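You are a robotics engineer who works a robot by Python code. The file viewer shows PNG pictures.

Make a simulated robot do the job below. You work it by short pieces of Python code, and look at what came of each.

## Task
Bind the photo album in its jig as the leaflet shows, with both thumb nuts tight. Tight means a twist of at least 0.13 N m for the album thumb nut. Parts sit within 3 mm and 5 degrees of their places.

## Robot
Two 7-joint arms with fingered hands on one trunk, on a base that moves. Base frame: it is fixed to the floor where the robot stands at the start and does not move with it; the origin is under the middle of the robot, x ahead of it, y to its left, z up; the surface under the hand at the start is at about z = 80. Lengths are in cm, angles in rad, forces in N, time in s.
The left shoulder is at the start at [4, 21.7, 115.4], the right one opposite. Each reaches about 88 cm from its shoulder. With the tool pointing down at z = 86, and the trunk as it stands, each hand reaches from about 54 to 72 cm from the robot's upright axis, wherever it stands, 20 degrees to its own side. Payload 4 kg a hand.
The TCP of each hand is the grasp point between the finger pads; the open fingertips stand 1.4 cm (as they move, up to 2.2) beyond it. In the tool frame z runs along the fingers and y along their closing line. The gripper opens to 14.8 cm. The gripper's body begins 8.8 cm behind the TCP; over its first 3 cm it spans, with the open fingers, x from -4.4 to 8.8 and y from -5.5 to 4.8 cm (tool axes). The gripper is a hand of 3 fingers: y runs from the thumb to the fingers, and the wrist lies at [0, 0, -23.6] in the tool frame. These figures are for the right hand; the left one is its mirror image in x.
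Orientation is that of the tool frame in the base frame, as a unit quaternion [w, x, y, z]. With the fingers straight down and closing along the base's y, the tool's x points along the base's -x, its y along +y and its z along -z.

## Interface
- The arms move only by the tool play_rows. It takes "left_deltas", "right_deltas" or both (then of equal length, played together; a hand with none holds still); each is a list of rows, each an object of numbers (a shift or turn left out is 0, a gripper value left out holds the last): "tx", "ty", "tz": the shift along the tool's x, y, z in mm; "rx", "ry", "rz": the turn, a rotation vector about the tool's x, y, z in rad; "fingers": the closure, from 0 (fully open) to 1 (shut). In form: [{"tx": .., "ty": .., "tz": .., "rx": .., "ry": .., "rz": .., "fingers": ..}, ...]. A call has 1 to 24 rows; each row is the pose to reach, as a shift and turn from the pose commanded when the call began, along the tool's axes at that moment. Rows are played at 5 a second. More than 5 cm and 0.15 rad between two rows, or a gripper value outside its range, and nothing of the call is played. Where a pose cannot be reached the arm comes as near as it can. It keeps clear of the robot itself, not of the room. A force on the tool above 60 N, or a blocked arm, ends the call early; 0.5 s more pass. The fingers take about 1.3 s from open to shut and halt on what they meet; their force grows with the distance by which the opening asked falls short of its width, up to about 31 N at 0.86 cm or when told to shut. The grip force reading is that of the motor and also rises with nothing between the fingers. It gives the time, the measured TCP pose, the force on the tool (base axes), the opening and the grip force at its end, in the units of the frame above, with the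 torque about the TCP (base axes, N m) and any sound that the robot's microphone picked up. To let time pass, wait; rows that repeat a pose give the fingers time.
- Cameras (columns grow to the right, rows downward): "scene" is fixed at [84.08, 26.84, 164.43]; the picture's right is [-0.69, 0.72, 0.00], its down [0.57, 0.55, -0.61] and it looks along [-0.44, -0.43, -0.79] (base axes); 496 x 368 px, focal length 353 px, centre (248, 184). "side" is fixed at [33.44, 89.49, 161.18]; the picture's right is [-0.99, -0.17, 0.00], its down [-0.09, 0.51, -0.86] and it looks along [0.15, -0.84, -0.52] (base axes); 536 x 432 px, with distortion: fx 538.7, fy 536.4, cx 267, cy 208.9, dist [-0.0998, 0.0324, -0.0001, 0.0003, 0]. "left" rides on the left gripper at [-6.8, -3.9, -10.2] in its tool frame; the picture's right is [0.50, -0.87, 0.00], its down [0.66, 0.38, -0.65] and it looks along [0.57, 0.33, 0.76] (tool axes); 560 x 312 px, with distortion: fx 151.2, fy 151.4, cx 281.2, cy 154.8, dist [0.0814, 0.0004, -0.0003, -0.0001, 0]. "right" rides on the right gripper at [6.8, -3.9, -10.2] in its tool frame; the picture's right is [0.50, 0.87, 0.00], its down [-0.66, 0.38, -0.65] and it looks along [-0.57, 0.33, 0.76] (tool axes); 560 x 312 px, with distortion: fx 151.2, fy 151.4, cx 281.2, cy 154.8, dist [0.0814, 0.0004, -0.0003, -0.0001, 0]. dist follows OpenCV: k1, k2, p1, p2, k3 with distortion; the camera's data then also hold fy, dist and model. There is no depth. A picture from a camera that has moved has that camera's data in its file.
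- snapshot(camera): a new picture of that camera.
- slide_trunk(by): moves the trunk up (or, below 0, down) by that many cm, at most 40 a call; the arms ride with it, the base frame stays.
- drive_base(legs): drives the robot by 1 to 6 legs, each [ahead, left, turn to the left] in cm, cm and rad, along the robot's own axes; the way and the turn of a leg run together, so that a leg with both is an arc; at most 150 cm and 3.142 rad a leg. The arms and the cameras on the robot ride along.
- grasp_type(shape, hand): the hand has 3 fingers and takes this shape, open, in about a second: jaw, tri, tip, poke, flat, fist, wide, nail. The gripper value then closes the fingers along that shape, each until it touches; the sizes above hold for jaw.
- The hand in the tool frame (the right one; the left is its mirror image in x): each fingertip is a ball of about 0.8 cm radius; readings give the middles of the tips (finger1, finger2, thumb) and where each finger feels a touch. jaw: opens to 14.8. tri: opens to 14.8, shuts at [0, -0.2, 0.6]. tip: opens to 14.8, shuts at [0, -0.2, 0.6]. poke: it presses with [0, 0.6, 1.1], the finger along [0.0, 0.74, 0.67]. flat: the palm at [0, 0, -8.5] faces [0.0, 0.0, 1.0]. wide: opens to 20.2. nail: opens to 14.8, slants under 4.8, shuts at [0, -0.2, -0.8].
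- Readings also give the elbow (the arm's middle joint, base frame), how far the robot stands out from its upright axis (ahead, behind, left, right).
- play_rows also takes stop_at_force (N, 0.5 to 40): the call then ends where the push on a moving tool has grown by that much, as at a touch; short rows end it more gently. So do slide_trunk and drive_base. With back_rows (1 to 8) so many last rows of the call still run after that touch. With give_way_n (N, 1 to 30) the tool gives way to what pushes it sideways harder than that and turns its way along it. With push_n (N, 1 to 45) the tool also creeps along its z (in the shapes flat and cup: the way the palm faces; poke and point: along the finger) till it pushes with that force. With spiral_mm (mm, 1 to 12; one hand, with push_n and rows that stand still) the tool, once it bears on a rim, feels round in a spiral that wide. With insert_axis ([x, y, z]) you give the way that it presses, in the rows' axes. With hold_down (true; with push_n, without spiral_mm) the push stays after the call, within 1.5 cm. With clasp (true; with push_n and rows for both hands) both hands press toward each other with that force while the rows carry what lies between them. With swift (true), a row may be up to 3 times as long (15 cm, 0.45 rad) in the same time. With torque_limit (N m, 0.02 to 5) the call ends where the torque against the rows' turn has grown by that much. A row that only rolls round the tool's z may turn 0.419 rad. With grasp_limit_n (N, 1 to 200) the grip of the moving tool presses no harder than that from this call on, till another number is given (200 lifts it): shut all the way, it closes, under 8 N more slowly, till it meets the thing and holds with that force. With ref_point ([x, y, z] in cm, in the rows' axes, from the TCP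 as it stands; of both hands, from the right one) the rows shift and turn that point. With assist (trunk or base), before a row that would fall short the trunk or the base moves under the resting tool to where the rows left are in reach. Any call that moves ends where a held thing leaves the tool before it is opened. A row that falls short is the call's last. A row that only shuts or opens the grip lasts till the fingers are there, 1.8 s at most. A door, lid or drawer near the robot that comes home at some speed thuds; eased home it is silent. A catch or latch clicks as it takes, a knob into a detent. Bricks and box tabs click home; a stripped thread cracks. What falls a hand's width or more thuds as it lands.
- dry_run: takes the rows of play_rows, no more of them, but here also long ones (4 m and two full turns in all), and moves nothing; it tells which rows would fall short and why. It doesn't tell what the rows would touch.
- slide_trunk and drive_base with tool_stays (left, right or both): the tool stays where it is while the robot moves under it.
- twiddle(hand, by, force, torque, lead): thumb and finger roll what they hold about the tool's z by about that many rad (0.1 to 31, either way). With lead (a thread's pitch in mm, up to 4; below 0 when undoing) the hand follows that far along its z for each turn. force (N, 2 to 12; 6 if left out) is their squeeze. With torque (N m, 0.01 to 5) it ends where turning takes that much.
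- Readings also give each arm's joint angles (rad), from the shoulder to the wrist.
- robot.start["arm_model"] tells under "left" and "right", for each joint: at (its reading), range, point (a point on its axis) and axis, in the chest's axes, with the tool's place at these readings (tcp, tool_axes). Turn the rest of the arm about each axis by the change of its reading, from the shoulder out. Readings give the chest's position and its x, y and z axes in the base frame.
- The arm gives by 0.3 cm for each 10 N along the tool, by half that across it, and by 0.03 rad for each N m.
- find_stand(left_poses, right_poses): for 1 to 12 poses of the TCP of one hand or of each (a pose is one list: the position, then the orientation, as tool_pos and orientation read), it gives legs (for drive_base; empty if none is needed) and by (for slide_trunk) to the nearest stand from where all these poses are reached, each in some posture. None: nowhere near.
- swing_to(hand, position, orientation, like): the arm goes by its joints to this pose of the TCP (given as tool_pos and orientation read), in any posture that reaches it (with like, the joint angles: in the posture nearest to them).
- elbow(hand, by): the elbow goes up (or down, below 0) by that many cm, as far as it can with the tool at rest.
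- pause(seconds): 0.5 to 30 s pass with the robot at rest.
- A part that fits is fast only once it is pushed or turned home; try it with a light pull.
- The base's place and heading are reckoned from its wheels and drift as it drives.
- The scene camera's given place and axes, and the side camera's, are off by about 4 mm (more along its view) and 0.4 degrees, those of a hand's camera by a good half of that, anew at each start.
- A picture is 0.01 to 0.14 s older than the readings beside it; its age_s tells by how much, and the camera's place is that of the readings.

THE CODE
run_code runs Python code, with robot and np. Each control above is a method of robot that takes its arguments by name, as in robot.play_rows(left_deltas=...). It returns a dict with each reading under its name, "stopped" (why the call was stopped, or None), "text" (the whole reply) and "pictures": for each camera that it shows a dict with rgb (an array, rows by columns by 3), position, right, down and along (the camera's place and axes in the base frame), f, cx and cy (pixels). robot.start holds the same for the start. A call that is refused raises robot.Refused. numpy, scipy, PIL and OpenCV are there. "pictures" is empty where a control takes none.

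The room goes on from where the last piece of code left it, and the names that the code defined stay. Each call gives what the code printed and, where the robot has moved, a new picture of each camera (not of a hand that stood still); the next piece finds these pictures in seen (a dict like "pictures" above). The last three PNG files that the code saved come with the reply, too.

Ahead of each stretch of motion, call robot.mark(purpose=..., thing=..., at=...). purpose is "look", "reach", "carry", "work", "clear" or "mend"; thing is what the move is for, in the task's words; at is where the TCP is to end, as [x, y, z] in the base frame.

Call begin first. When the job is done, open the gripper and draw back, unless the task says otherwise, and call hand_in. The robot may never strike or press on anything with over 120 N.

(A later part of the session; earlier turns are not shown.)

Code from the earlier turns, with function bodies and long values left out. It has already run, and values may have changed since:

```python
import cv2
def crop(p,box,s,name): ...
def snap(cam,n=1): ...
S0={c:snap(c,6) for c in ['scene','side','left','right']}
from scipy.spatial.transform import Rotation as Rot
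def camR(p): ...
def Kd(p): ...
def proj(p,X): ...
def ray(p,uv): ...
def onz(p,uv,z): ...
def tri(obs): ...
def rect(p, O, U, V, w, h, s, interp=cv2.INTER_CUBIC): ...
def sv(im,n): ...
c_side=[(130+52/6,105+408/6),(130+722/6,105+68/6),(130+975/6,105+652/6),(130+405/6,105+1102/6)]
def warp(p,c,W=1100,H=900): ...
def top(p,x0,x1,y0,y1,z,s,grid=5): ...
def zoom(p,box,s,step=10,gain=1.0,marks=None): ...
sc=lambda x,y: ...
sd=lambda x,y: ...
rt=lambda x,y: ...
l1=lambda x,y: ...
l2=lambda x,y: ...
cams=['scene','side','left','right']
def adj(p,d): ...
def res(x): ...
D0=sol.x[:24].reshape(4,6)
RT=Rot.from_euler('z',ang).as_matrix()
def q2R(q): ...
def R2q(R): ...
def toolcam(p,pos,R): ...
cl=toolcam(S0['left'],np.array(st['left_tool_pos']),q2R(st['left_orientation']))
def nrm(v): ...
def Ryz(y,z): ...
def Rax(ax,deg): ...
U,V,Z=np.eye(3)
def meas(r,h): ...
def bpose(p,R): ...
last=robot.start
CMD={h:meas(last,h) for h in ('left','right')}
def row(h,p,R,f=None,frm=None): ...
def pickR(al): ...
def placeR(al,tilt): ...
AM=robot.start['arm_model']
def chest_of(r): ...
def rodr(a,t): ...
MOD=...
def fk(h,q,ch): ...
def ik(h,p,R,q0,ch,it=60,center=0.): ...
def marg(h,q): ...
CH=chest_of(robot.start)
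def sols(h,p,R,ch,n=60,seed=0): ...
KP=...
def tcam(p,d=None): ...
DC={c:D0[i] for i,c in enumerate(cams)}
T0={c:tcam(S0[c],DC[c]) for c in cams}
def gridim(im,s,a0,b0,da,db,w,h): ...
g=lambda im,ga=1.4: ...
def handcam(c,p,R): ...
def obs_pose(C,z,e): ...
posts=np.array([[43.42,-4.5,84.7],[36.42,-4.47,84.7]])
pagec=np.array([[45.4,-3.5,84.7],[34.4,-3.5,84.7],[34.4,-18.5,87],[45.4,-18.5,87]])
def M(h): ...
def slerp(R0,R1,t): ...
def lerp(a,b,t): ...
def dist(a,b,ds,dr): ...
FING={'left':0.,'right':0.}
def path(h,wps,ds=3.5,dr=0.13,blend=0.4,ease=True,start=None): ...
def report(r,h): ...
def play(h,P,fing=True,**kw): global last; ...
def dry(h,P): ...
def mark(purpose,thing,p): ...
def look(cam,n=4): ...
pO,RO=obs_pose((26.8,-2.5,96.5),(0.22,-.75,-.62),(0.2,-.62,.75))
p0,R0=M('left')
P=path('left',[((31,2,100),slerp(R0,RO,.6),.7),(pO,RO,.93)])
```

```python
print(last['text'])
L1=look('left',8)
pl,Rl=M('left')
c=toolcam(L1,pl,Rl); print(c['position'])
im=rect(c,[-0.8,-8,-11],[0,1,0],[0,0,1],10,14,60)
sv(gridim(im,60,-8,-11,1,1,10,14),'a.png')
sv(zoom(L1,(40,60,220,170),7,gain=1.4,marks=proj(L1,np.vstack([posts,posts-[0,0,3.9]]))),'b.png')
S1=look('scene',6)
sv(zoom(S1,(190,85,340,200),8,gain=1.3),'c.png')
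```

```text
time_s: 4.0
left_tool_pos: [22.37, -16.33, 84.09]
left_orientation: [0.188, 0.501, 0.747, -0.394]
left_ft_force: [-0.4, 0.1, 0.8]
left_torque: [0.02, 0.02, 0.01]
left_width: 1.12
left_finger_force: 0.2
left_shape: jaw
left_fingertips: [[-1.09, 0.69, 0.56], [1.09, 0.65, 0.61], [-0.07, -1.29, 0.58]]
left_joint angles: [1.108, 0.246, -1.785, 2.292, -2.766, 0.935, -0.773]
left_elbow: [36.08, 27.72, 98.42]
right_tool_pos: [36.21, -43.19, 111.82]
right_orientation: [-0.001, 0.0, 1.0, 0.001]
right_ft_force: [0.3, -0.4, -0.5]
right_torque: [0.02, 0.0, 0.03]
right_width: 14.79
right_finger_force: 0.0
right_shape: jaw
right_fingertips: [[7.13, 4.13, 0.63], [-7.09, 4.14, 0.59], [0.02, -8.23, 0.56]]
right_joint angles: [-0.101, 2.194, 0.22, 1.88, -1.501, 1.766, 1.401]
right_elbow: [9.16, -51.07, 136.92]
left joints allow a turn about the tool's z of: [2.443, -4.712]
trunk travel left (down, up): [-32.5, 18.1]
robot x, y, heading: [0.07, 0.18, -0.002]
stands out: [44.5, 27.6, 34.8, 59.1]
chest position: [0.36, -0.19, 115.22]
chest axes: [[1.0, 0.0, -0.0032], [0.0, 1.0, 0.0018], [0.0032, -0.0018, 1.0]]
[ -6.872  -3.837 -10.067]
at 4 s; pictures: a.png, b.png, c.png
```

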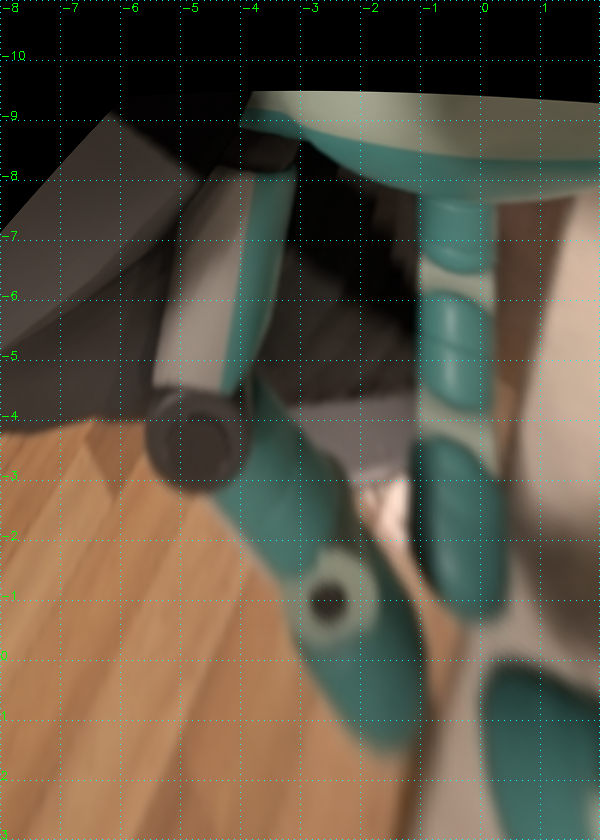

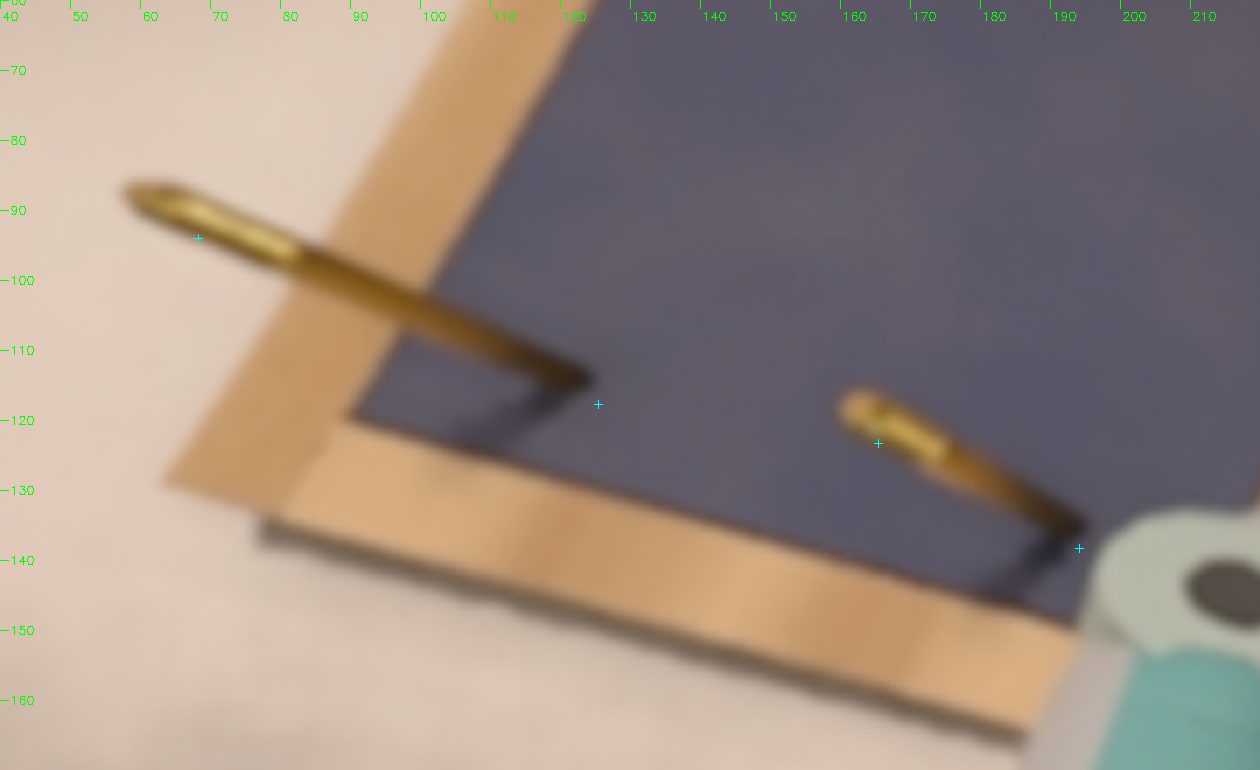

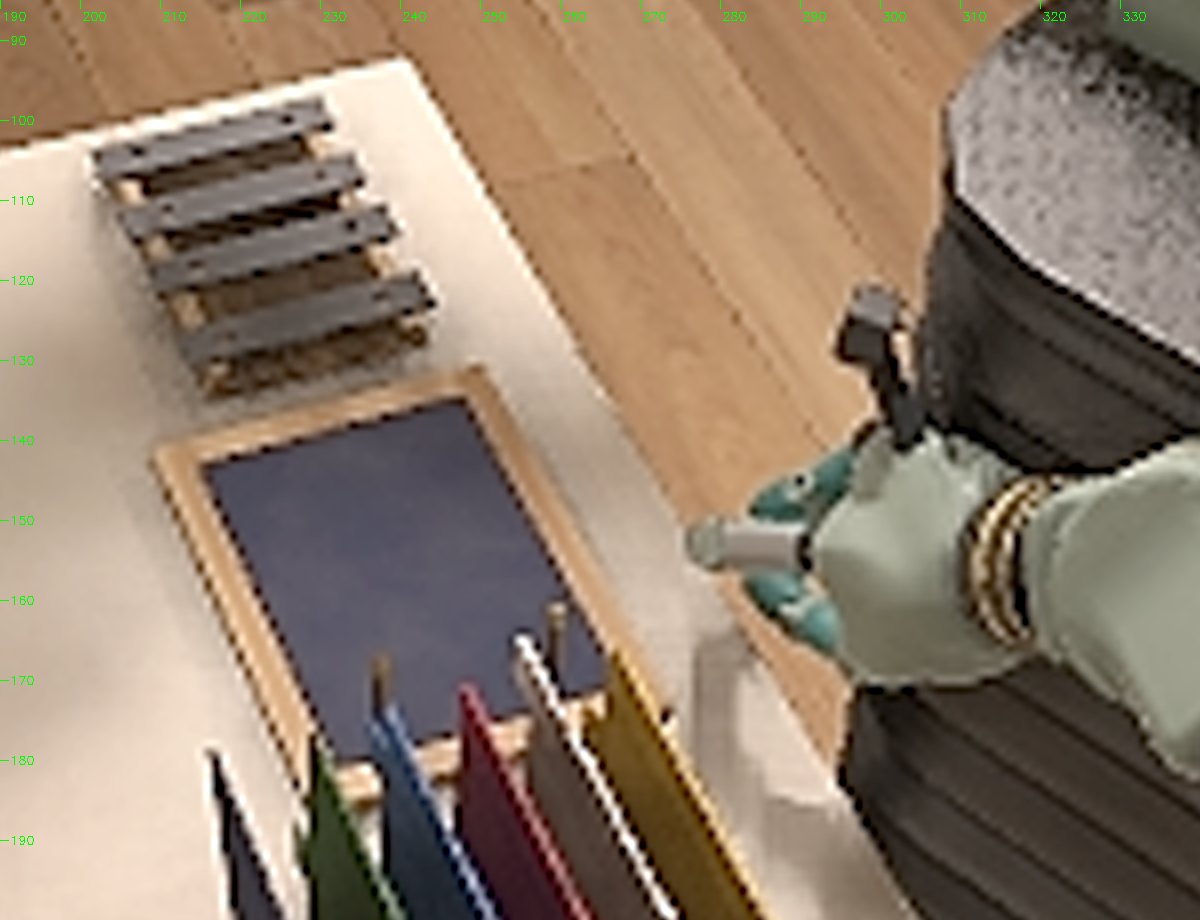

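```python
CH=chest_of(last)
RS=Ryz(-V,-Z)
seq=[('pre',np.array([45,-15,98.]),pickR(70)),('pick',np.array([43.2,3,88.5]),pickR(80)),('out',np.array([43.2,-15,95]),pickR(80)),('place',np.array([42.2,-18.5,86.3]),placeR(80,7)),
 ('s0',np.array([41,-26,92]),RS),('s1',np.array([39.7,-27,82]),RS),('s4',np.array([39.7,-39.5,82]),RS),('sP',np.array([40.7,-5,84]),RS),('up',np.array([44,-10,96]),pickR(70)),('cov',np.array([52,3,88.5]),pickR(80)),('yel',np.array([37.8,3,88.5]),pickR(80))]
for q in sols('right',seq[0][1],seq[0][2],CH,40):
    print('start',q.round(2)); prev=(seq[0][1],seq[0][2],0)
    for n,p,R in seq[1:]:
        for t in np.linspace(0,1,8)[1:]:
            a=lerp(prev,(p,R,0),t); q,e=ik('right',a[0],a[1],q,CH,it=14,center=.004)
        prev=(p,R,0); print('    ',n,q.round(2),round(e,3),marg('right',q).min().round(2),fk('right',q,CH)[2][3].round(0))
```

```text
start [-0.25  2.05 -0.65  2.07 -2.28 -1.02 -0.77]
     pick [-1.15  2.36  0.13  2.12 -1.39 -1.2  -1.54] 0.316 0.0 [ 46. -31. 123.]
     out [-0.59  2.   -0.55  2.02 -2.02 -1.29 -1.  ] 0.0 0.5 [ 36. -45. 125.]
     place [-1.15  1.89  0.    1.65 -2.14 -1.57  0.74] 0.192 0.0 [ 38. -45. 117.]
     s0 [-0.53  2.57 -0.62  2.43 -2.57 -0.12  0.8 ] 0.279 0.0 [ 37. -30. 140.]
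     s1 [-0.65  2.26 -0.37  2.4  -2.29  0.5   0.06] 0.0 0.12 [ 39. -37. 131.]
     s4 [-0.51  2.26 -0.84  2.18 -1.73  0.1  -0.59] 0.0 0.3 [ 36. -40. 133.]
     sP [-1.12  2.5   0.61  2.33 -2.03  0.98  0.19] 0.0 0.04 [ 47. -25. 126.]
     up [-0.34  1.92 -0.44  2.17 -2.4  -0.73 -0.82] 0.0 0.35 [ 33. -47. 125.]
     cov [-1.15  2.41  0.15  1.81 -1.48 -1.27 -1.18] 0.326 0.0 [ 47. -29. 124.]
     yel [-1.15  2.4   0.07  2.29 -1.26 -1.3  -1.76] 0.375 0.0 [ 46. -29. 124.]
start [-0.    1.92 -0.73  2.07  0.12  0.91  2.09]
     pick [ 0.4   1.2  -0.98  2.09 -0.39  0.34  2.71] 0.0 0.3 [ 33. -45. 102.]
     out [ 0.01  1.77 -0.86  2.02  0.14  1.04  1.87] 0.0 0.5 [ 30. -50. 120.]
     place [ 0.3   1.5  -1.17  1.64 -0.3   1.4   3.  ] 0.45 0.0 [ 30. -50. 111.]
     s0 [-0.6   2.57 -0.68  2.45  1.21  0.26  3.  ] 0.352 0.0 [ 39. -30. 138.]
     s1 [-0.31  1.82 -0.33  2.39  1.55 -1.13  3.  ] 0.233 0.0 [ 32. -48. 122.]
     s4 [ 0.1   2.01 -1.01  2.18  1.65 -0.69  2.58] 0.0 0.33 [ 27. -49. 129.]
     sP [ 1.82  0.8  -2.21  2.33  1.74 -1.32  3.  ] 0.893 0.0 [ 47. -29. 120.]
     up [ 1.65  1.69 -2.06  2.17  2.86 -0.67  0.1 ] 0.076 0.0 [ 27. -52. 114.]
     cov [ 0.33  0.99 -0.6   1.79  2.54 -0.75  0.33] 0.0 0.32 [ 34. -41.  96.]
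     yel [-0.06  1.07 -0.5   2.25  2.14 -0.38  0.42] 0.0 0.26 [ 27. -46.  96.]
start [ 0.54  1.8  -1.08  2.07 -0.21  0.85  2.47]
     pick [ 0.53  1.22 -1.15  2.09 -0.14  0.32  2.48] 0.0 0.42 [ 34. -45. 103.]
     out [ 0.29  1.74 -1.08  2.02  0.06  1.    1.97] 0.0 0.5 [ 28. -51. 119.]
     place [ 0.47  1.5  -1.36  1.64 -0.28  1.4   3.  ] 0.432 0.0 [ 31. -50. 111.]
     s0 [-0.6   2.57 -0.68  2.45  1.21  0.26  3.  ] 0.352 0.0 [ 39. -30. 138.]
     s1 [-0.31  1.82 -0.33  2.39  1.55 -1.13  3.  ] 0.233 0.0 [ 32. -48. 122.]
     s4 [ 0.1   2.01 -1.01  2.18  1.65 -0.69  2.58] 0.0 0.33 [ 27. -49. 129.]
     sP [ 1.82  0.8  -2.21  2.33  1.74 -1.32  3.  ] 0.893 0.0 [ 47. -29. 120.]
     up [ 1.65  1.69 -2.06  2.17  2.86 -0.67  0.1 ] 0.076 0.0 [ 27. -52. 114.]
     cov [ 0.33  0.99 -0.6   1.79  2.54 -0.75  0.33] 0.0 0.32 [ 34. -41.  96.]
     yel [-0.06  1.07 -0.5   2.25  2.14 -0.38  0.42] 0.0 0.26 [ 27. -46.  96.]
start [-0.28  0.88  0.64  2.07  2.57 -1.63  1.15]
     pick [-0.07  0.45  0.15  2.09  2.06 -1.4   1.  ] 0.0 0.42 [ 20. -32.  82.]
     out [-0.38  0.77  0.62  2.02  2.65 -1.56  0.89] 0.0 0.21 [ 17. -45.  91.]
     place [-0.36  0.82  0.39  1.64  2.86 -1.84  2.15] 0.061 0.0 [ 19. -45.  92.]
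     s0 [-1.12  1.5   1.15  2.42  2.22 -1.98  3.  ] 0.434 0.0 [ 29. -51. 114.]
     s1 [-0.95  1.46  0.59  2.39  1.75 -1.64  3.  ] 0.272 0.0 [ 27. -51. 112.]
     s4 [-0.92  1.03  0.89  2.18  1.95 -2.06  2.86] 0.0 0.14 [ 15. -53. 104.]
     sP [-1.06  2.57  0.52  2.33  1.6  -0.86  3.  ] 0.832 0.0 [ 46. -23. 128.]
     up [-0.55  1.19  0.43  2.17  2.5  -0.97  0.7 ] 0.0 0.35 [ 23. -51. 103.]
     cov [ 0.19  0.8  -0.26  1.79  2.3  -1.    0.63] 0.0 0.56 [ 31. -38.  90.]
     yel [-0.2   0.85 -0.2   2.25  1.97 -0.71  0.72] 0.0 0.26 [ 22. -43.  91.]
start [ 2.09  0.45  2.28  2.07 -1.16 -2.18 -0.95]
     pick [ 1.66  0.05  2.57  2.09 -0.31 -2.61 -0.77] 0.112 0.0 [ 47.  -6. 116.]
     out [ 1.85  0.5   2.36  2.02 -0.9  -2.54 -0.87] 0.0 0.2 [ 48. -23. 122.]
     place [ 1.58  0.64  2.57  1.64 -1.02 -2.5   0.74] 0.037 0.0 [ 48. -27. 113.]
     s0 [ 1.58 -0.22  1.57  2.42 -0.97 -1.91  0.42] 0.0 0.09 [ 43.   2. 116.]
     s1 [ 1.44 -0.17  1.87  2.4  -0.71 -1.74  0.28] 0.0 0.12 [ 44.   0. 110.]
     s4 [ 1.4   0.21  1.83  2.18 -0.75 -1.79  0.14] 0.0 0.33 [ 48. -13. 109.]
     sP [ 2.1  -0.4   2.57  2.35 -1.14 -0.8   0.55] 0.252 0.0 [ 35.   7. 131.]
     up [ 1.93  0.27  2.3   2.17 -0.87 -2.39 -0.92] 0.0 0.26 [ 48. -15. 126.]
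     cov [ 1.67  0.07  2.57  1.79 -0.29 -2.53 -0.5 ] 0.036 0.0 [ 47.  -7. 117.]
     yel [ 1.61  0.02  2.57  2.26 -0.24 -2.73 -0.88] 0.139 0.0 [ 47.  -5. 114.]
start [2.11 0.46 2.29 2.07 0.46 2.15 0.69]
     pick [1.65 0.03 2.57 2.09 0.66 2.67 0.19] 0.086 0.0 [ 47.  -5. 116.]
     out [1.87 0.52 2.38 2.02 0.25 2.48 0.3 ] 0.0 0.19 [ 48. -23. 122.]
     place [1.55 0.6  2.55 1.64 0.08 2.63 1.77] 0.0 0.01 [ 48. -26. 112.]
     s0 [ 1.38 -0.2   1.38  2.42  0.76  2.27  2.12] 0.0 0.09 [ 43.   1. 109.]
     s1 [ 1.12 -0.22  1.56  2.4   1.1   2.31  2.17] 0.0 0.12 [ 40.   0. 100.]
     s4 [1.19 0.17 1.69 2.18 1.15 2.17 2.04] 0.0 0.33 [ 46. -13. 102.]
     sP [ 0.77 -0.4   0.78  2.42  0.49  2.86  2.47] 0.657 0.0 [31.  4. 92.]
     up [2.   0.33 2.36 2.17 0.57 2.19 0.57] 0.0 0.2 [ 47. -17. 128.]
     cov [1.66 0.05 2.57 1.79 0.81 2.59 0.59] 0.001 0.0 [ 47.  -6. 116.]
     yel [ 1.61  0.02  2.57  2.26  0.56  2.72 -0.08] 0.14 0.0 [ 47.  -5. 114.]
start [-0.29  0.89  0.64  2.07 -1.53  1.61 -2.97]
     pick [-0.08  0.65 -0.02  2.09 -1.68  1.09 -2.88] 0.0 0.12 [ 22. -38.  86.]
     out [-0.31  0.69  0.66  2.02 -1.53  1.7  -3.  ] 0.161 0.0 [ 18. -43.  89.]
     place [-0.35  0.8   0.41  1.64 -1.43  1.87 -2.15] 0.0 0.8 [ 19. -45.  91.]
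     s0 [-0.69  1.47  0.76  2.42 -2.26  2.06 -1.05] 0.0 0.09 [ 29. -51. 113.]
     s1 [-0.64  1.36  0.36  2.4  -2.46  1.81 -0.97] 0.0 0.12 [ 26. -51. 108.]
     s4 [-0.92  1.03  0.9   2.18 -2.58  2.06 -1.67] 0.0 0.23 [ 15. -53. 104.]
     sP [ 1.01  0.87 -1.17  2.33 -2.64  2.22 -0.57] 0.0 0.18 [ 44. -32. 103.]
     up [ 1.76  1.69 -2.16  2.17 -0.59  0.68 -3.  ] 0.367 0.0 [ 26. -52. 113.]
     cov [ 0.19  0.78 -0.23  1.79 -1.42  1.04 -3.  ] 0.038 0.0 [ 30. -38.  90.]
     yel [-0.21  0.79 -0.13  2.25 -1.6   0.8  -2.78] 0.0 0.22 [ 21. -42.  89.]
at 4 s; pictures: none, as the robot has not moved
```

```python
def manifold(h,p,R,ch,n=25):
    out=[]
    rg=MOD[h]['rng']
    for q0 in sols(h,p,R,ch,n):
        if any(np.abs(q0-o).max()<.25 for o in out): continue
        for sgn in (1,-1):
            q=q0.copy(); prev=None
            for k in range(70):
                pp,RR,P,A=fk(h,q,ch); J=np.vstack([np.cross(A,pp-P).T/30,A.T]); nv=np.linalg.svd(J)[2][-1]
                if prev is None: nv=nv*sgn
                elif nv@prev<0: nv=-nv
                prev=nv; q,e=ik(h,p,R,q+.15*nv,ch,it=6)
                if e>2e-3 or marg(h,q).min()<1e-3: break
                out.append(q.copy())
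    return np.array(out)
def show(h,p,R,ch):
    Q=manifold(h,p,R,ch); seen_=[]
    for q in Q:
        E=fk(h,q,ch)[2][3]
        if q[1]<1.6 and abs(q[2])<2.2 and E[1]<-25 and E[2]>90 and not any(np.abs(q-o).max()<.3 for o in seen_): seen_.append(q)
    for q in sorted(seen_,key=lambda q:(q[5]>0,fk(h,q,ch)[2][3][2])): print('    ',q.round(2),marg(h,q).min().round(2),fk(h,q,ch)[2][3].round(0))
for n,p,R in [seq[i] for i in (1,3,5,7)]:
    print(n); show('right',p,R,CH)
```

```text
pick
     [-0.05  0.84 -0.21  2.09  2.12 -0.81  0.68] 0.42 [ 25. -42.  90.]
     [ 0.08  1.04 -0.5   2.09  2.32 -0.53  0.38] 0.42 [ 29. -44.  96.]
     [ 0.25  1.15 -0.78  2.09  2.64 -0.39  0.03] 0.23 [ 32. -45.  99.]
     [ 0.8   1.25 -1.48  2.09 -2.69 -0.34 -0.9 ] 0.17 [ 36. -44. 105.]
     [ 1.06  1.24 -1.81  2.09 -2.36 -0.41 -1.17] 0.42 [ 38. -43. 108.]
     [ 1.34  1.2  -2.17  2.09 -2.06 -0.52 -1.38] 0.4 [ 40. -42. 110.]
     [-0.05  0.85 -0.22  2.09 -1.44  0.8  -2.88] 0.12 [ 25. -42.  91.]
     [ 0.34  1.18 -0.91  2.09 -0.51  0.35  2.81] 0.19 [ 33. -45. 101.]
     [ 0.54  1.22 -1.16  2.09 -0.13  0.32  2.47] 0.42 [ 35. -45. 103.]
     [ 0.75  1.24 -1.43  2.09  0.22  0.34  2.13] 0.42 [ 36. -44. 105.]
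     [ 1.01  1.24 -1.74  2.09  0.53  0.39  1.81] 0.42 [ 38. -43. 107.]
     [ 1.29  1.21 -2.1   2.09  0.77  0.5   1.54] 0.42 [ 40. -42. 110.]
place
     [-0.35  1.43 -0.41  1.64 -2.79 -1.39  1.24] 0.07 [ 28. -50. 108.]
     [-0.08  1.48 -0.74  1.64 -2.71 -1.39  1.16] 0.16 [ 29. -50. 110.]
     [ 0.21  1.5  -1.08  1.64 -2.66 -1.4   1.11] 0.2 [ 30. -50. 110.]
     [ 0.52  1.5  -1.41  1.64 -2.62 -1.4   1.08] 0.24 [ 31. -50. 111.]
     [ 0.82  1.5  -1.74  1.64 -2.59 -1.4   1.06] 0.27 [ 31. -49. 111.]
     [ 1.12  1.49 -2.07  1.64 -2.56 -1.41  1.03] 0.3 [ 32. -49. 112.]
     [-0.41  0.9   0.32  1.64 -1.26  1.74 -2.18] 0.74 [ 19. -47.  94.]
     [-0.51  1.15  0.09  1.64 -0.87  1.5  -2.36] 0.64 [ 22. -50. 101.]
     [-0.46  1.37 -0.23  1.64 -0.53  1.4  -2.61] 0.39 [ 27. -51. 107.]
     [-0.24  1.45 -0.55  1.64 -0.4   1.39 -2.74] 0.26 [ 29. -50. 109.]
     [ 0.04  1.49 -0.89  1.64 -0.33  1.39 -2.8 ] 0.2 [ 30. -50. 110.]
     [ 0.34  1.5  -1.22  1.64 -0.3   1.4  -2.84] 0.17 [ 30. -50. 111.]
     [ 0.65  1.5  -1.55  1.64 -0.27  1.4  -2.87] 0.13 [ 31. -49. 111.]
     [ 0.95  1.5  -1.88  1.64 -0.24  1.41 -2.9 ] 0.1 [ 31. -49. 111.]
s1
     [-0.27  0.96  0.34  2.4   2.26 -2.65 -2.63] 0.12 [ 23. -47.  95.]
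     [-0.36  1.09  0.31  2.4   2.06 -2.33 -2.81] 0.12 [ 24. -49.  99.]
     [-0.5   1.26  0.31  2.4   1.89 -2.   -2.93] 0.07 [ 25. -51. 105.]
     [-0.46  1.21  0.3   2.4  -2.62  2.08 -1.17] 0.12 [ 25. -50. 103.]
     [-0.73  1.4   0.42  2.4  -2.43  1.74 -0.92] 0.12 [ 27. -51. 110.]
     [-1.05  1.47  0.67  2.4  -2.37  1.62 -0.84] 0.11 [ 28. -51. 112.]
sP
     [ 0.8   0.78 -0.88  2.33  2.3  -2.61 -1.92] 0.18 [ 42. -31.  97.]
     [ 1.    0.87 -1.16  2.33  2.08 -2.24 -2.12] 0.18 [ 44. -32. 102.]
     [ 1.28  0.91 -1.52  2.33  1.94 -1.91 -2.25] 0.18 [ 46. -32. 108.]
     [ 1.58  0.88 -1.9   2.33  1.83 -1.59 -2.33] 0.18 [ 47. -31. 115.]
     [ 0.99  0.86 -1.14  2.33 -2.68  2.26 -0.6 ] 0.18 [ 44. -32. 102.]
     [ 1.23  0.91 -1.46  2.33 -2.46  1.96 -0.37] 0.18 [ 45. -33. 107.]
     [ 1.52  0.9  -1.81  2.33 -2.3   1.66 -0.18] 0.18 [ 47. -32. 113.]
     [ 1.79  0.81 -2.18  2.33 -2.16  1.35 -0.  ] 0.18 [ 47. -29. 120.]
at 4 s; pictures: none, as the robot has not moved
```

```python
import itertools,time
def chest_at(u,v,hd,dz): return np.array([u,v,115.3+dz]),Rax(Z,hd)
key=[('pick',np.array([43.2,3,88.5]),pickR(80)),('cov',np.array([52,3,88.5]),pickR(80)),('yel',np.array([37.8,3,88.5]),pickR(80)),('out',np.array([43.2,-15,95]),pickR(80)),('place',np.array([42.2,-18.5,86.3]),placeR(80,7)),
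 ('s0',np.array([40,-26,90]),RS),('s4',np.array([39.7,-39.5,82]),RS),('sP',np.array([40.7,-5,88]),RS)]
def evalstand(ch,verbose=False):
    q=np.array([.3,.5,-.2,1.8,-1.4,1.3,-2.3]); w=9; 
    for n,p,R in key:
        q,e=ik('right',p,R,q,ch,it=28,center=.012)
        m=min(marg('right',q).min(),q[5]-.35,(1.57-q[1])+.1)-(1 if e>3e-3 else 0); w=min(w,m)
        if verbose: print('   ',n,q.round(2),round(m,2),fk('right',q,ch)[2][3].round(0))
    return w
t0=time.time(); out=[]
for u,v,hd,dz in itertools.product((-18,-12,-6,0),(-8,2,12),(-15,0,12,25),(-8,4)):
    out.append((evalstand(chest_at(u,v,hd,dz)),u,v,hd,dz))
out.sort(reverse=True); print(time.time()-t0)
for o in out[:25]: print(np.round(o,2))
for o in out[:2]: print(o); evalstand(chest_at(*o[1:]),True)
```

```text
23.57436990737915
[ 0.21  0.   -8.   12.   -8.  ]
[ 0.16  0.   -8.    0.   -8.  ]
[ 0.08 -6.   -8.   12.   -8.  ]
[-0.67  0.    2.   25.   -8.  ]
[-1.  0. 12. 25.  4.]
[-1.  0. 12. 25. -8.]
[-1.  0. 12. 12.  4.]
[-1.  0. 12. 12. -8.]
[-1.  0. 12.  0.  4.]
[-1.  0. 12.  0. -8.]
[ -1.   0.  12. -15.   4.]
[ -1.   0.  12. -15.  -8.]
[-1.  0.  2. 25.  4.]
[-1.  0.  2. 12.  4.]
[-1.  0.  2.  0.  4.]
[-1.  0.  2.  0. -8.]
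[ -1.   0.   2. -15.   4.]
[ -1.   0.   2. -15.  -8.]
[-1.  0. -8. 25.  4.]
[-1.  0. -8. 12.  4.]
[-1.  0. -8.  0.  4.]
[ -1.   0.  -8. -15.   4.]
[ -1.   0.  -8. -15.  -8.]
[-1. -6. 12. 25.  4.]
[-1. -6. 12. 25. -8.]
(np.float64(0.21182424275357992), 0, -8, 12, -8)
    pick [ 0.54  0.57 -0.64  2.06 -1.85  0.92 -2.4 ] 0.46 [ 30. -42.  82.]
    cov [ 0.74  0.56 -0.73  1.71 -1.55  0.93 -2.7 ] 0.3 [ 34. -41.  85.]
    yel [ 0.62  0.71 -0.9   2.24 -1.97  0.63 -2.06] 0.27 [ 31. -46.  85.]
    out [ 0.37  1.04 -0.3   2.12 -1.22  1.01 -2.77] 0.24 [ 24. -57.  91.]
    place [ 0.36  1.08 -0.56  1.83 -0.94  1.24 -1.85] 0.59 [ 23. -57.  91.]
    s0 [ 1.55  1.03 -1.31  2.3  -2.18  2.19 -0.84] 0.21 [ 35. -53. 108.]
    s4 [ 1.32  1.44 -1.37  2.26 -2.23  1.89 -1.15] 0.23 [ 23. -62. 106.]
    sP [ 1.62  0.41 -1.49  2.01 -2.15  2.01 -0.43] 0.51 [ 44. -33. 109.]
(np.float64(0.15723801917323543), 0, -8, 0, -8)
    pick [ 0.71  0.39 -0.83  1.88 -1.77  0.95 -2.53] 0.47 [ 28. -41.  82.]
    cov [ 0.88  0.32 -0.88  1.5  -1.5   1.01 -2.84] 0.16 [ 32. -39.  86.]
    yel [ 0.78  0.52 -1.07  2.08 -1.8   0.67 -2.24] 0.32 [ 28. -45.  85.]
    out [ 0.73  0.82 -0.64  1.96 -1.3   1.12 -2.79] 0.21 [ 23. -55.  90.]
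    place [ 0.71  0.85 -0.86  1.67 -1.05  1.35 -1.82] 0.82 [ 22. -55.  89.]
    s0 [ 1.72  0.77 -1.55  2.13 -2.06  1.97 -0.85] 0.38 [ 32. -53. 112.]
    s4 [ 1.59  1.12 -1.67  2.12 -2.17  1.81 -1.14] 0.4 [ 22. -61. 108.]
    sP [ 1.7   0.18 -1.6   1.83 -2.03  1.85 -0.52] 0.58 [ 40. -33. 112.]
at 4 s; pictures: none, as the robot has not moved
```

```python
def isect(P,A):
    Mx=np.zeros((3,3)); b=np.zeros(3)
    for p,a in zip(P,A): m=np.eye(3)-np.outer(a,a); Mx+=m; b+=m@p
    return np.linalg.solve(Mx,b)
for h in MOD:
    m=MOD[h]; m['S']=isect(m['P'][:3],m['A'][:3]); m['W']=isect(m['P'][4:],m['A'][4:])
def ang1(a,x,y):
    x=x-a*(a@x); y=y-a*(a@y); return np.arctan2(a@np.cross(x,y),x@y)
def solve_c(a,x,y,c): # y . Rot(a,t) x = c
    k=(a@x)*(a@y); A_=x@y-k; B_=y@np.cross(a,x); r=np.hypot(A_,B_)
    if abs(c-k)>r: return []
    t0=np.arctan2(B_,A_); d=np.arccos((c-k)/r); return [t0+d,t0-d]
def dec3(A,R):
    out=[]
    for t2 in solve_c(A[1],A[2],A[0],A[0]@R@A[2]):
        R2=rodr(A[1],t2); t1=ang1(A[0],R2@A[2],R@A[2]); R3=(rodr(A[0],t1)@R2).T@R; t3=ang1(A[2],A[1],R3@A[1]); out.append(np.array([t1,t2,t3]))
    return out
wrap=lambda x:(x+np.pi)%(2*np.pi)-np.pi
def aik(h,p,R,ch,psis):
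    m=MOD[h]; pc=ch[1].T@(p-ch[0]); Rc=ch[1].T@R@m['R'].T; W=pc+Rc@(m['W']-m['tcp']); d=W-m['S']; E0=m['P'][3]
    x=m['W']-E0; y=m['S']-E0; out=[]
    for t4 in solve_c(m['A'][3],x,y,(x@x+y@y-d@d)/2):
        q4=wrap(t4+m['at'][3])
        if not m['rng'][3,0]<q4<m['rng'][3,1]: continue
        R4=rodr(m['A'][3],t4); w=E0+R4@x-m['S']; e=E0-m['S']
        def fr(a,b): a=nrm(a); b=nrm(b-a*(a@b)); return np.column_stack([a,b,np.cross(a,b)])
        for ps in psis: # 0 = elbow down, 90 = elbow outward
            Rs=rodr(nrm(d),np.radians(ps)*(-1 if h=='right' else 1))@fr(d,-Z)@fr(w,e).T
            for s in dec3(m['A'][:3],Rs):
                for wq in dec3(m['A'][4:],(Rs@R4).T@Rc):
                    q=wrap(np.r_[s,t4,wq]+m['at']); out.append((ps,q,ch[0]+ch[1]@(m['S']+Rs@e)))
    return out
def best(p,R,ch,h='right'):
    b=(-9,None,None,None)
    for ps,q,E in aik(h,p,R,ch,range(20,150,10)):
        if q[5]<0 or q[1]>1.5: continue
        mm=min(marg(h,q).min(),q[5]-.4,1.62-q[1],(E[2]-88)/10 if E[0]>20 and E[1]>-52 else 9)
        if mm>b[0]: b=(mm,ps,q,E)
    return b
for n,p,R in key: print(n,best(p,R,CH))
t0=time.time(); out=[]
for u,v,hd,dz in itertools.product((-18,-12,-6,0),(-8,0,8,16),(-15,0,12,25),(-8,2)):
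    ch=chest_at(u,v,hd,dz); out.append((min(best(p,R,ch)[0] for n,p,R in key),u,v,hd,dz))
out.sort(reverse=True); print(time.time()-t0)
for o in out[:20]: print(np.round(o,2))
for o in out[:2]:
    print(o)
    for n,p,R in key: print(n,best(p,R,chest_at(*o[1:])))
```

```text
pick (np.float64(0.12838411655820536), 60, array([-0.063,  0.8  , -0.166,  2.093, -1.501,  0.869, -2.874]), array([ 24.67 , -40.875,  89.379]))
cov (np.float64(0.28250182261266576), 120, array([ 1.4  ,  1.111, -2.137,  1.786,  0.477,  0.683,  1.888]), array([ 42.14 , -39.153, 110.609]))
yel (np.float64(0.21265516703412768), 70, array([-0.182,  0.892, -0.245,  2.253, -1.49 ,  0.644, -2.789]), array([ 23.075, -43.938,  91.674]))
out (np.float64(0.20853306822750817), 90, array([-0.823,  1.156,  0.552,  2.015, -0.784,  1.075,  2.793]), array([ 19.629, -52.24 , 104.412]))
place (np.float64(0.8230125607082388), 60, array([-0.329,  0.766,  0.434,  1.637, -1.49 ,  1.92 , -2.141]), array([ 18.509, -44.153,  90.368]))
s0 (np.float64(0.06076119807541902), 70, array([-0.199,  1.249,  0.371,  2.453, -2.616,  2.47 , -1.324]), array([ 27.886, -49.454, 104.448]))
s4 (np.float64(0.21293425121480203), 80, array([-0.939,  1.037,  0.901,  2.179, -2.565,  2.039, -1.656]), array([ 15.152, -52.735, 104.024]))
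sP (np.float64(0.1547177171329639), 70, array([ 1.028,  0.84 , -1.029,  2.359, -2.683,  2.44 , -0.686]), array([ 44.465, -31.345, 103.093]))
25.895720958709717
[  0.35 -18.     0.    12.    -8.  ]
[  0.34 -12.     0.     0.    -8.  ]
[  0.33 -12.     0.    12.     2.  ]
[  0.33  -6.     0.   -15.    -8.  ]
[  0.32   0.     8.   -15.    -8.  ]
[ 0.32 -6.    8.   12.    2.  ]
[  0.31 -18.    -8.    25.     2.  ]
[  0.3   0.    0.  -15.   -8. ]
[ 0.29 -6.    8.    0.   -8.  ]
[ 0.29 -6.    0.    0.   -8.  ]
[  0.29 -18.    -8.    12.    -8.  ]
[ 0.28 -6.    8.   25.    2.  ]
[ 0.28 -6.    0.    0.    2.  ]
[  0.27 -12.    -8.    12.    -8.  ]
[  0.27   0.     0.   -15.     2.  ]
[  0.27 -12.     8.    12.    -8.  ]
[  0.26 -12.     0.    25.     2.  ]
[0.26 0.   8.   0.   2.  ]
[  0.26 -12.    -8.    12.     2.  ]
[ 0.25  0.   16.    0.   -8.  ]
(np.float64(0.34562749403936), -18, 0, 12, -8)
pick (np.float64(0.5337074706752126), 110, array([ 1.489,  0.721, -1.953,  1.288,  0.006,  0.934,  2.457]), array([ 22.977, -35.694, 104.082]))
cov (np.float64(0.46801527489671635), 90, array([ 1.315,  0.42 , -1.516,  0.503, -0.608,  1.483,  2.531]), array([ 25.252, -25.144,  98.993]))
yel (np.float64(0.34562749403936), 120, array([ 1.648,  0.77 , -2.22 ,  1.571,  0.368,  0.805,  2.188]), array([ 22.195, -37.583, 107.936]))
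out (np.float64(0.5509611041803169), 110, array([ 1.632,  1.01 , -2.001,  1.19 , -0.276,  1.402,  2.451]), array([ 17.362, -44.505, 107.668]))
place (np.float64(0.530422741124255), 60, array([ 0.976,  0.74 , -0.713,  0.641, -1.523,  2.224, -2.472]), array([ 18.98 , -37.749,  93.606]))
s0 (np.float64(0.6496143581799014), 90, array([ 1.735,  0.97 , -1.635,  1.537, -2.15 ,  2.021, -1.467]), array([ 18.172, -43.261, 111.176]))
s4 (np.float64(0.46127534294135053), 100, array([ 1.732,  1.159, -1.886,  1.397, -1.994,  1.705, -1.661]), array([ 13.451, -48.236, 109.431]))
sP (np.float64(0.8049699137476587), 100, array([ 1.752,  0.509, -1.761,  1.411, -1.961,  1.81 , -1.047]), array([ 25.253, -28.223, 113.05 ]))
(np.float64(0.33764157580469545), -12, 0, 0, -8)
pick (np.float64(0.4458176582868528), 110, array([ 1.51 ,  0.523, -1.982,  1.378,  0.062,  0.846,  2.446]), array([ 24.463, -37.26 , 104.382]))
cov (np.float64(0.5402278171521537), 110, array([ 1.438,  0.278, -1.937,  0.736, -0.155,  1.296,  2.462]), array([ 27.022, -28.728, 101.775]))
yel (np.float64(0.33764157580469545), 120, array([ 1.645,  0.559, -2.209,  1.646,  0.453,  0.738,  2.134]), array([ 23.86 , -38.711, 108.216]))
out (np.float64(0.5284044715406422), 110, array([ 1.639,  0.834, -1.999,  1.309, -0.233,  1.3  ,  2.474]), array([ 18.145, -46.626, 108.157]))
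place (np.float64(0.7064214938667712), 50, array([ 0.929,  0.572, -0.621,  0.854, -1.618,  2.153, -2.296]), array([ 18.455, -39.725,  90.581]))
s0 (np.float64(0.7401302989564744), 100, array([ 1.853,  0.761, -1.825,  1.623, -1.938,  1.819, -1.313]), array([ 19.082, -44.469, 114.786]))
s4 (np.float64(0.6388082603832208), 100, array([ 1.697,  0.981, -1.84 ,  1.502, -2.001,  1.697, -1.583]), array([ 14.199, -50.144, 109.646]))
sP (np.float64(0.6981695618790926), 100, array([ 1.74 ,  0.297, -1.716,  1.475, -1.959,  1.802, -0.975]), array([ 26.9  , -29.227, 113.208]))
at 4 s; pictures: none, as the robot has not moved
```

```python
def best2(n,p,R,ch,h='right',psis=range(60,160,10)):
    b=(-9,None,None,None); sg=1 if n[0]=='s' else -1
    for ps,q,E in aik(h,p,R,ch,psis):
        if q[5]*sg<0 or q[1]>1.5 or q[4]>0: continue
        mm=min(marg(h,q).min(),abs(q[5])-.25,1.62-q[1],q[3]-.4)
        if mm>b[0]: b=(round(mm,2),ps,q,E)
    return b
pO,RO=M('left')
def bestL(ch):
    b=(-9,)
    for ps,q,E in aik('left',pO,RO,ch,range(50,140,10)):
        if q[5]<0 or q[1]>1.5: continue
        mm=marg('left',q).min()
        if mm>b[0]: b=(round(mm,2),ps,q,E)
    return b
out=[]
for u,v,hd,dz in itertools.product((-12,-8,-4,0),(-8,0,8),(-10,0,12,25),(-10,0,8)):
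    ch=chest_at(u,v,hd,dz); out.append((min(best2(n,p,R,ch)[0] for n,p,R in key),u,v,hd,dz,bestL(ch)[0]))
out.sort(reverse=True)
for o in out[:22]: print(np.round(o,2))
for o in out[:2]:
    print(o,bestL(chest_at(*o[1:5])))
    for n,p,R in key: print(n,*best2(n,p,R,chest_at(*o[1:5])))
print('now')
for n,p,R in key: print(n,*best2(n,p,R,CH))
```

```text
[  0.36  -8.     0.   -10.   -10.    -9.  ]
[  0.35 -12.    -8.    12.     0.     0.45]
[  0.33  -4.     0.   -10.     0.    -9.  ]
[ 0.33 -8.    0.    0.    0.    0.12]
[ 0.33 -8.   -8.   12.    8.    0.48]
[ 0.33 -8.   -8.    0.    0.    0.16]
[  0.33 -12.     0.    12.     0.     0.44]
[ 0.32 -4.    8.   12.    8.    0.15]
[  0.32  -4.     0.   -10.   -10.    -9.  ]
[  0.32  -4.    -8.   -10.     0.    -9.  ]
[  0.32 -12.     0.     0.   -10.     0.21]
[  0.31  -4.     8.   -10.   -10.    -9.  ]
[ 0.31 -4.   -8.   12.    8.    0.36]
[ 0.31 -4.   -8.    0.    8.    0.24]
[ 0.31 -4.   -8.    0.    0.    0.04]
[  0.31  -8.    -8.   -10.   -10.    -9.  ]
[  0.31 -12.    -8.     0.   -10.     0.15]
[  0.3    0.    -8.   -10.     8.     0.06]
[ 0.3  -8.   -8.   12.    0.    0.31]
[  0.3  -12.     0.    25.     8.     0.55]
[  0.3  -12.    -8.    25.     8.     0.73]
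[ 0.29  0.    8.   12.    8.    0.13]
(np.float64(0.36), -8, 0, -10, -10, -9) (-9,)
pick 0.4 120 [ 1.645  0.31  -2.161  1.419 -2.37  -0.879 -0.391] [ 25.301 -36.498 106.56 ]
cov 0.41 120 [ 1.537  0.101 -2.126  0.809 -2.38  -1.275 -0.026] [ 27.572 -29.168 102.779]
yel 0.38 120 [ 1.682  0.39  -2.188  1.683 -2.296 -0.716 -0.615] [ 23.929 -39.168 107.722]
out 0.36 120 [ 1.776  0.621 -2.202  1.343 -2.445 -1.317 -0.042] [ 18.785 -46.026 110.21 ]
place 0.45 120 [ 1.495  0.519 -2.116  0.934 -2.349 -1.832  1.674] [ 21.322 -43.055 101.564]
s0 0.81 100 [ 1.854  0.587 -1.761  1.621 -1.921  1.854 -1.327] [ 19.131 -44.559 113.993]
s4 0.75 100 [ 1.719  0.81  -1.819  1.52  -1.987  1.729 -1.586] [ 14.229 -50.471 108.899]
sP 0.52 100 [ 1.766  0.12  -1.666  1.471 -1.947  1.839 -0.989] [ 26.962 -29.304 112.393]
(np.float64(0.35), -12, -8, 12, 0, np.float64(0.45)) (np.float64(0.45), 50, array([ 0.634,  0.465, -0.93 ,  2.067, -2.377,  1.325, -1.736]), array([ 5.052, 32.497, 89.298]))
pick 0.39 120 [ 1.447  0.552 -2.173  1.414 -2.199 -0.756 -0.755] [ 30.746 -38.244 109.924]
cov 0.46 120 [ 1.369  0.385 -2.109  0.86  -2.335 -1.095 -0.301] [ 31.396 -32.256 107.123]
yel 0.36 120 [ 1.466  0.608 -2.21   1.656 -2.017 -0.635 -1.072] [ 30.207 -40.225 110.548]
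out 0.35 120 [ 1.613  0.965 -2.216  1.526 -2.491 -1.016 -0.382] [ 24.233 -51.476 114.746]
place 0.37 120 [ 1.251  0.851 -1.99   1.084 -2.489 -1.533  1.37 ] [ 25.222 -48.207 106.22 ]
s0 0.67 100 [ 1.71   0.908 -1.839  1.846 -2.032  1.673 -0.946] [ 25.632 -49.491 118.245]
s4 0.46 110 [ 1.715  1.137 -2.108  1.753 -1.969  1.374 -1.151] [ 19.938 -55.868 116.604]
sP 0.77 100 [ 1.614  0.373 -1.771  1.547 -2.022  1.66  -0.696] [ 32.444 -31.221 116.507]
now
pick 0.25 120 [ 1.306  1.203 -2.12   2.093 -2.101 -0.503 -1.361] [ 39.729 -41.981 109.755]
cov 0.43 120 [ 1.4    1.111 -2.137  1.786 -2.313 -0.683 -0.901] [ 42.14  -39.153 110.609]
yel 0.18 120 [ 1.154  1.242 -2.038  2.253 -1.883 -0.425 -1.735] [ 38.127 -43.317 108.294]
out 0.02 140 [ 2.944  1.325  2.422  2.015 -2.343 -1.082 -0.797] [ 30.898 -49.073 121.705]
place 0.12 130 [ 0.276  1.497 -1.145  1.637 -2.651 -1.397  1.107] [ 30.214 -49.738 110.456]
s0 0.06 80 [-0.428  1.377  0.489  2.453 -2.397  2.164 -1.104] [ 27.809 -50.725 109.084]
s4 0.21 80 [-0.939  1.037  0.901  2.179 -2.565  2.039 -1.656] [ 15.152 -52.735 104.024]
sP 0.15 120 [ 2.026  0.759 -2.327  2.359 -1.972  1.222  0.016] [ 46.136 -28.415 125.796]
at 4 s; pictures: none, as the robot has not moved
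```

```python
ch=chest_at(-11,-3.6,12,0)
for ps,q,E in aik('left',pO,RO,ch,range(40,110,10)):
    if q[5]>0 and q[1]<1.5: print(ps,q.round(2),E.round(0))
for n,p,R in key: print(n,*best2(n,p,R,ch))
mark('reach','the red page',[38,-35,112])
last=robot.drive_base(legs=[[-11.6,0,-0.22]],tool_stays='left')
report(last,'left'); report(last,'right'); print(last['robot x, y, heading'],chest_of(last))
```

```text
40 [ 0.56  0.32 -0.89  2.08 -2.57  1.47 -1.75] [ 6. 32. 86.]
50 [ 0.67  0.39 -1.04  2.08 -2.48  1.3  -1.59] [ 8. 35. 89.]
60 [ 0.8   0.45 -1.21  2.08 -2.42  1.12 -1.43] [10. 37. 92.]
70 [ 0.94  0.48 -1.39  2.08 -2.38  0.95 -1.27] [12. 38. 96.]
80 [ 1.09  0.49 -1.58  2.08 -2.38  0.79 -1.09] [ 14.  39. 100.]
90 [ 1.24  0.48 -1.76  2.08 -2.42  0.64 -0.87] [ 16.  39. 104.]
100 [ 1.38  0.45 -1.94  2.08 -2.54  0.5  -0.59] [ 18.  38. 108.]
pick 0.4 120 [ 1.447  0.666 -2.17   1.488 -2.269 -0.777 -0.736] [ 30.406 -37.764 110.167]
cov 0.46 120 [ 1.381  0.503 -2.104  0.979 -2.363 -1.095 -0.333] [ 31.816 -32.084 107.836]
yel 0.36 120 [ 1.46   0.728 -2.207  1.721 -2.132 -0.648 -1.017] [ 29.512 -39.882 110.62 ]
out 0.33 120 [ 1.618  1.056 -2.222  1.519 -2.532 -1.11  -0.324] [ 23.001 -49.55  114.718]
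place 0.38 130 [ 1.324  0.887 -2.185  1.061 -2.326 -1.668  1.334] [ 25.81  -45.036 107.805]
s0 0.6 100 [ 1.739  1.022 -1.872  1.889 -2.037  1.671 -1.017] [ 23.969 -48.376 118.306]
s4 0.39 110 [ 1.75   1.23  -2.146  1.737 -1.963  1.375 -1.262] [ 18.239 -53.596 116.569]
sP 0.78 100 [ 1.623  0.496 -1.781  1.682 -2.038  1.652 -0.68 ] [ 32.789 -31.285 116.727]
left t 7.4 stopped None p [27.13 -5.43 83.96] F [ 0.5 -0.2 -0.7] T [-0.02  0.02 -0.02] w 1.12 grip 0.0 q [1.236, 0.489, -1.765, 2.105, -2.438, 0.641, -0.859]
right t 7.4 stopped None p [ 33.49 -38.05 111.6 ] F [-0.4  0.2 -0.5] T [ 0.   -0.01  0.  ] w 14.79 grip 0.0 q [-0.101, 2.185, 0.215, 1.887, -1.504, 1.759, 1.408]
[-11.42, 1.48, -0.218] (array([-10.637,  -3.607, 115.6  ]), array([[ 0.977, -0.211,  0.003],
       [ 0.211,  0.977, -0.001],
       [-0.003,  0.001,  1.   ]]))
at 7 s; pictures: scene, right, side
```

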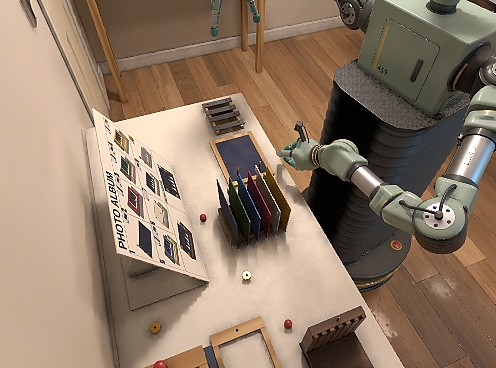

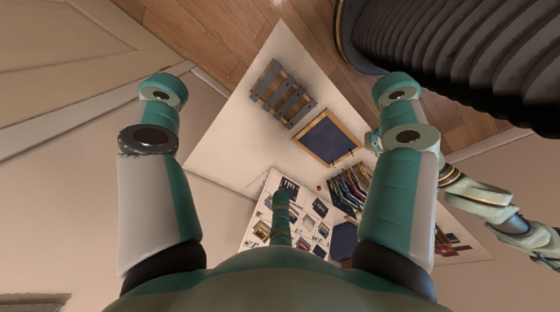

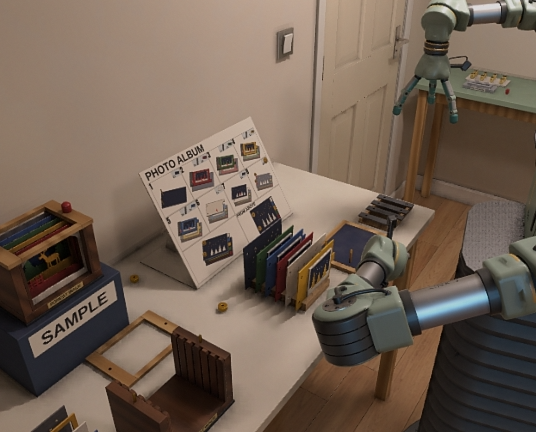

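```python
Sd2=look('side',12); Sc2=look('scene',8); R2=look('right',8); L2=look('left',8)
im=warp(Sd2,c_side,1500,1200); sv(g(im,1.3)[100:850],'a.png')
sv(np.hstack([g(top(c,30,50,-44,-18,81.5,30,grid=2)) for c in (R2,Sc2)]),'b.png')
sv(zoom(L2,(40,60,220,170),7,gain=1.4,marks=proj(L2,np.vstack([posts,posts-[0,0,3.9]]))),'c.png')
```

```text
at 7 s; pictures: a.png, b.png, c.png
```

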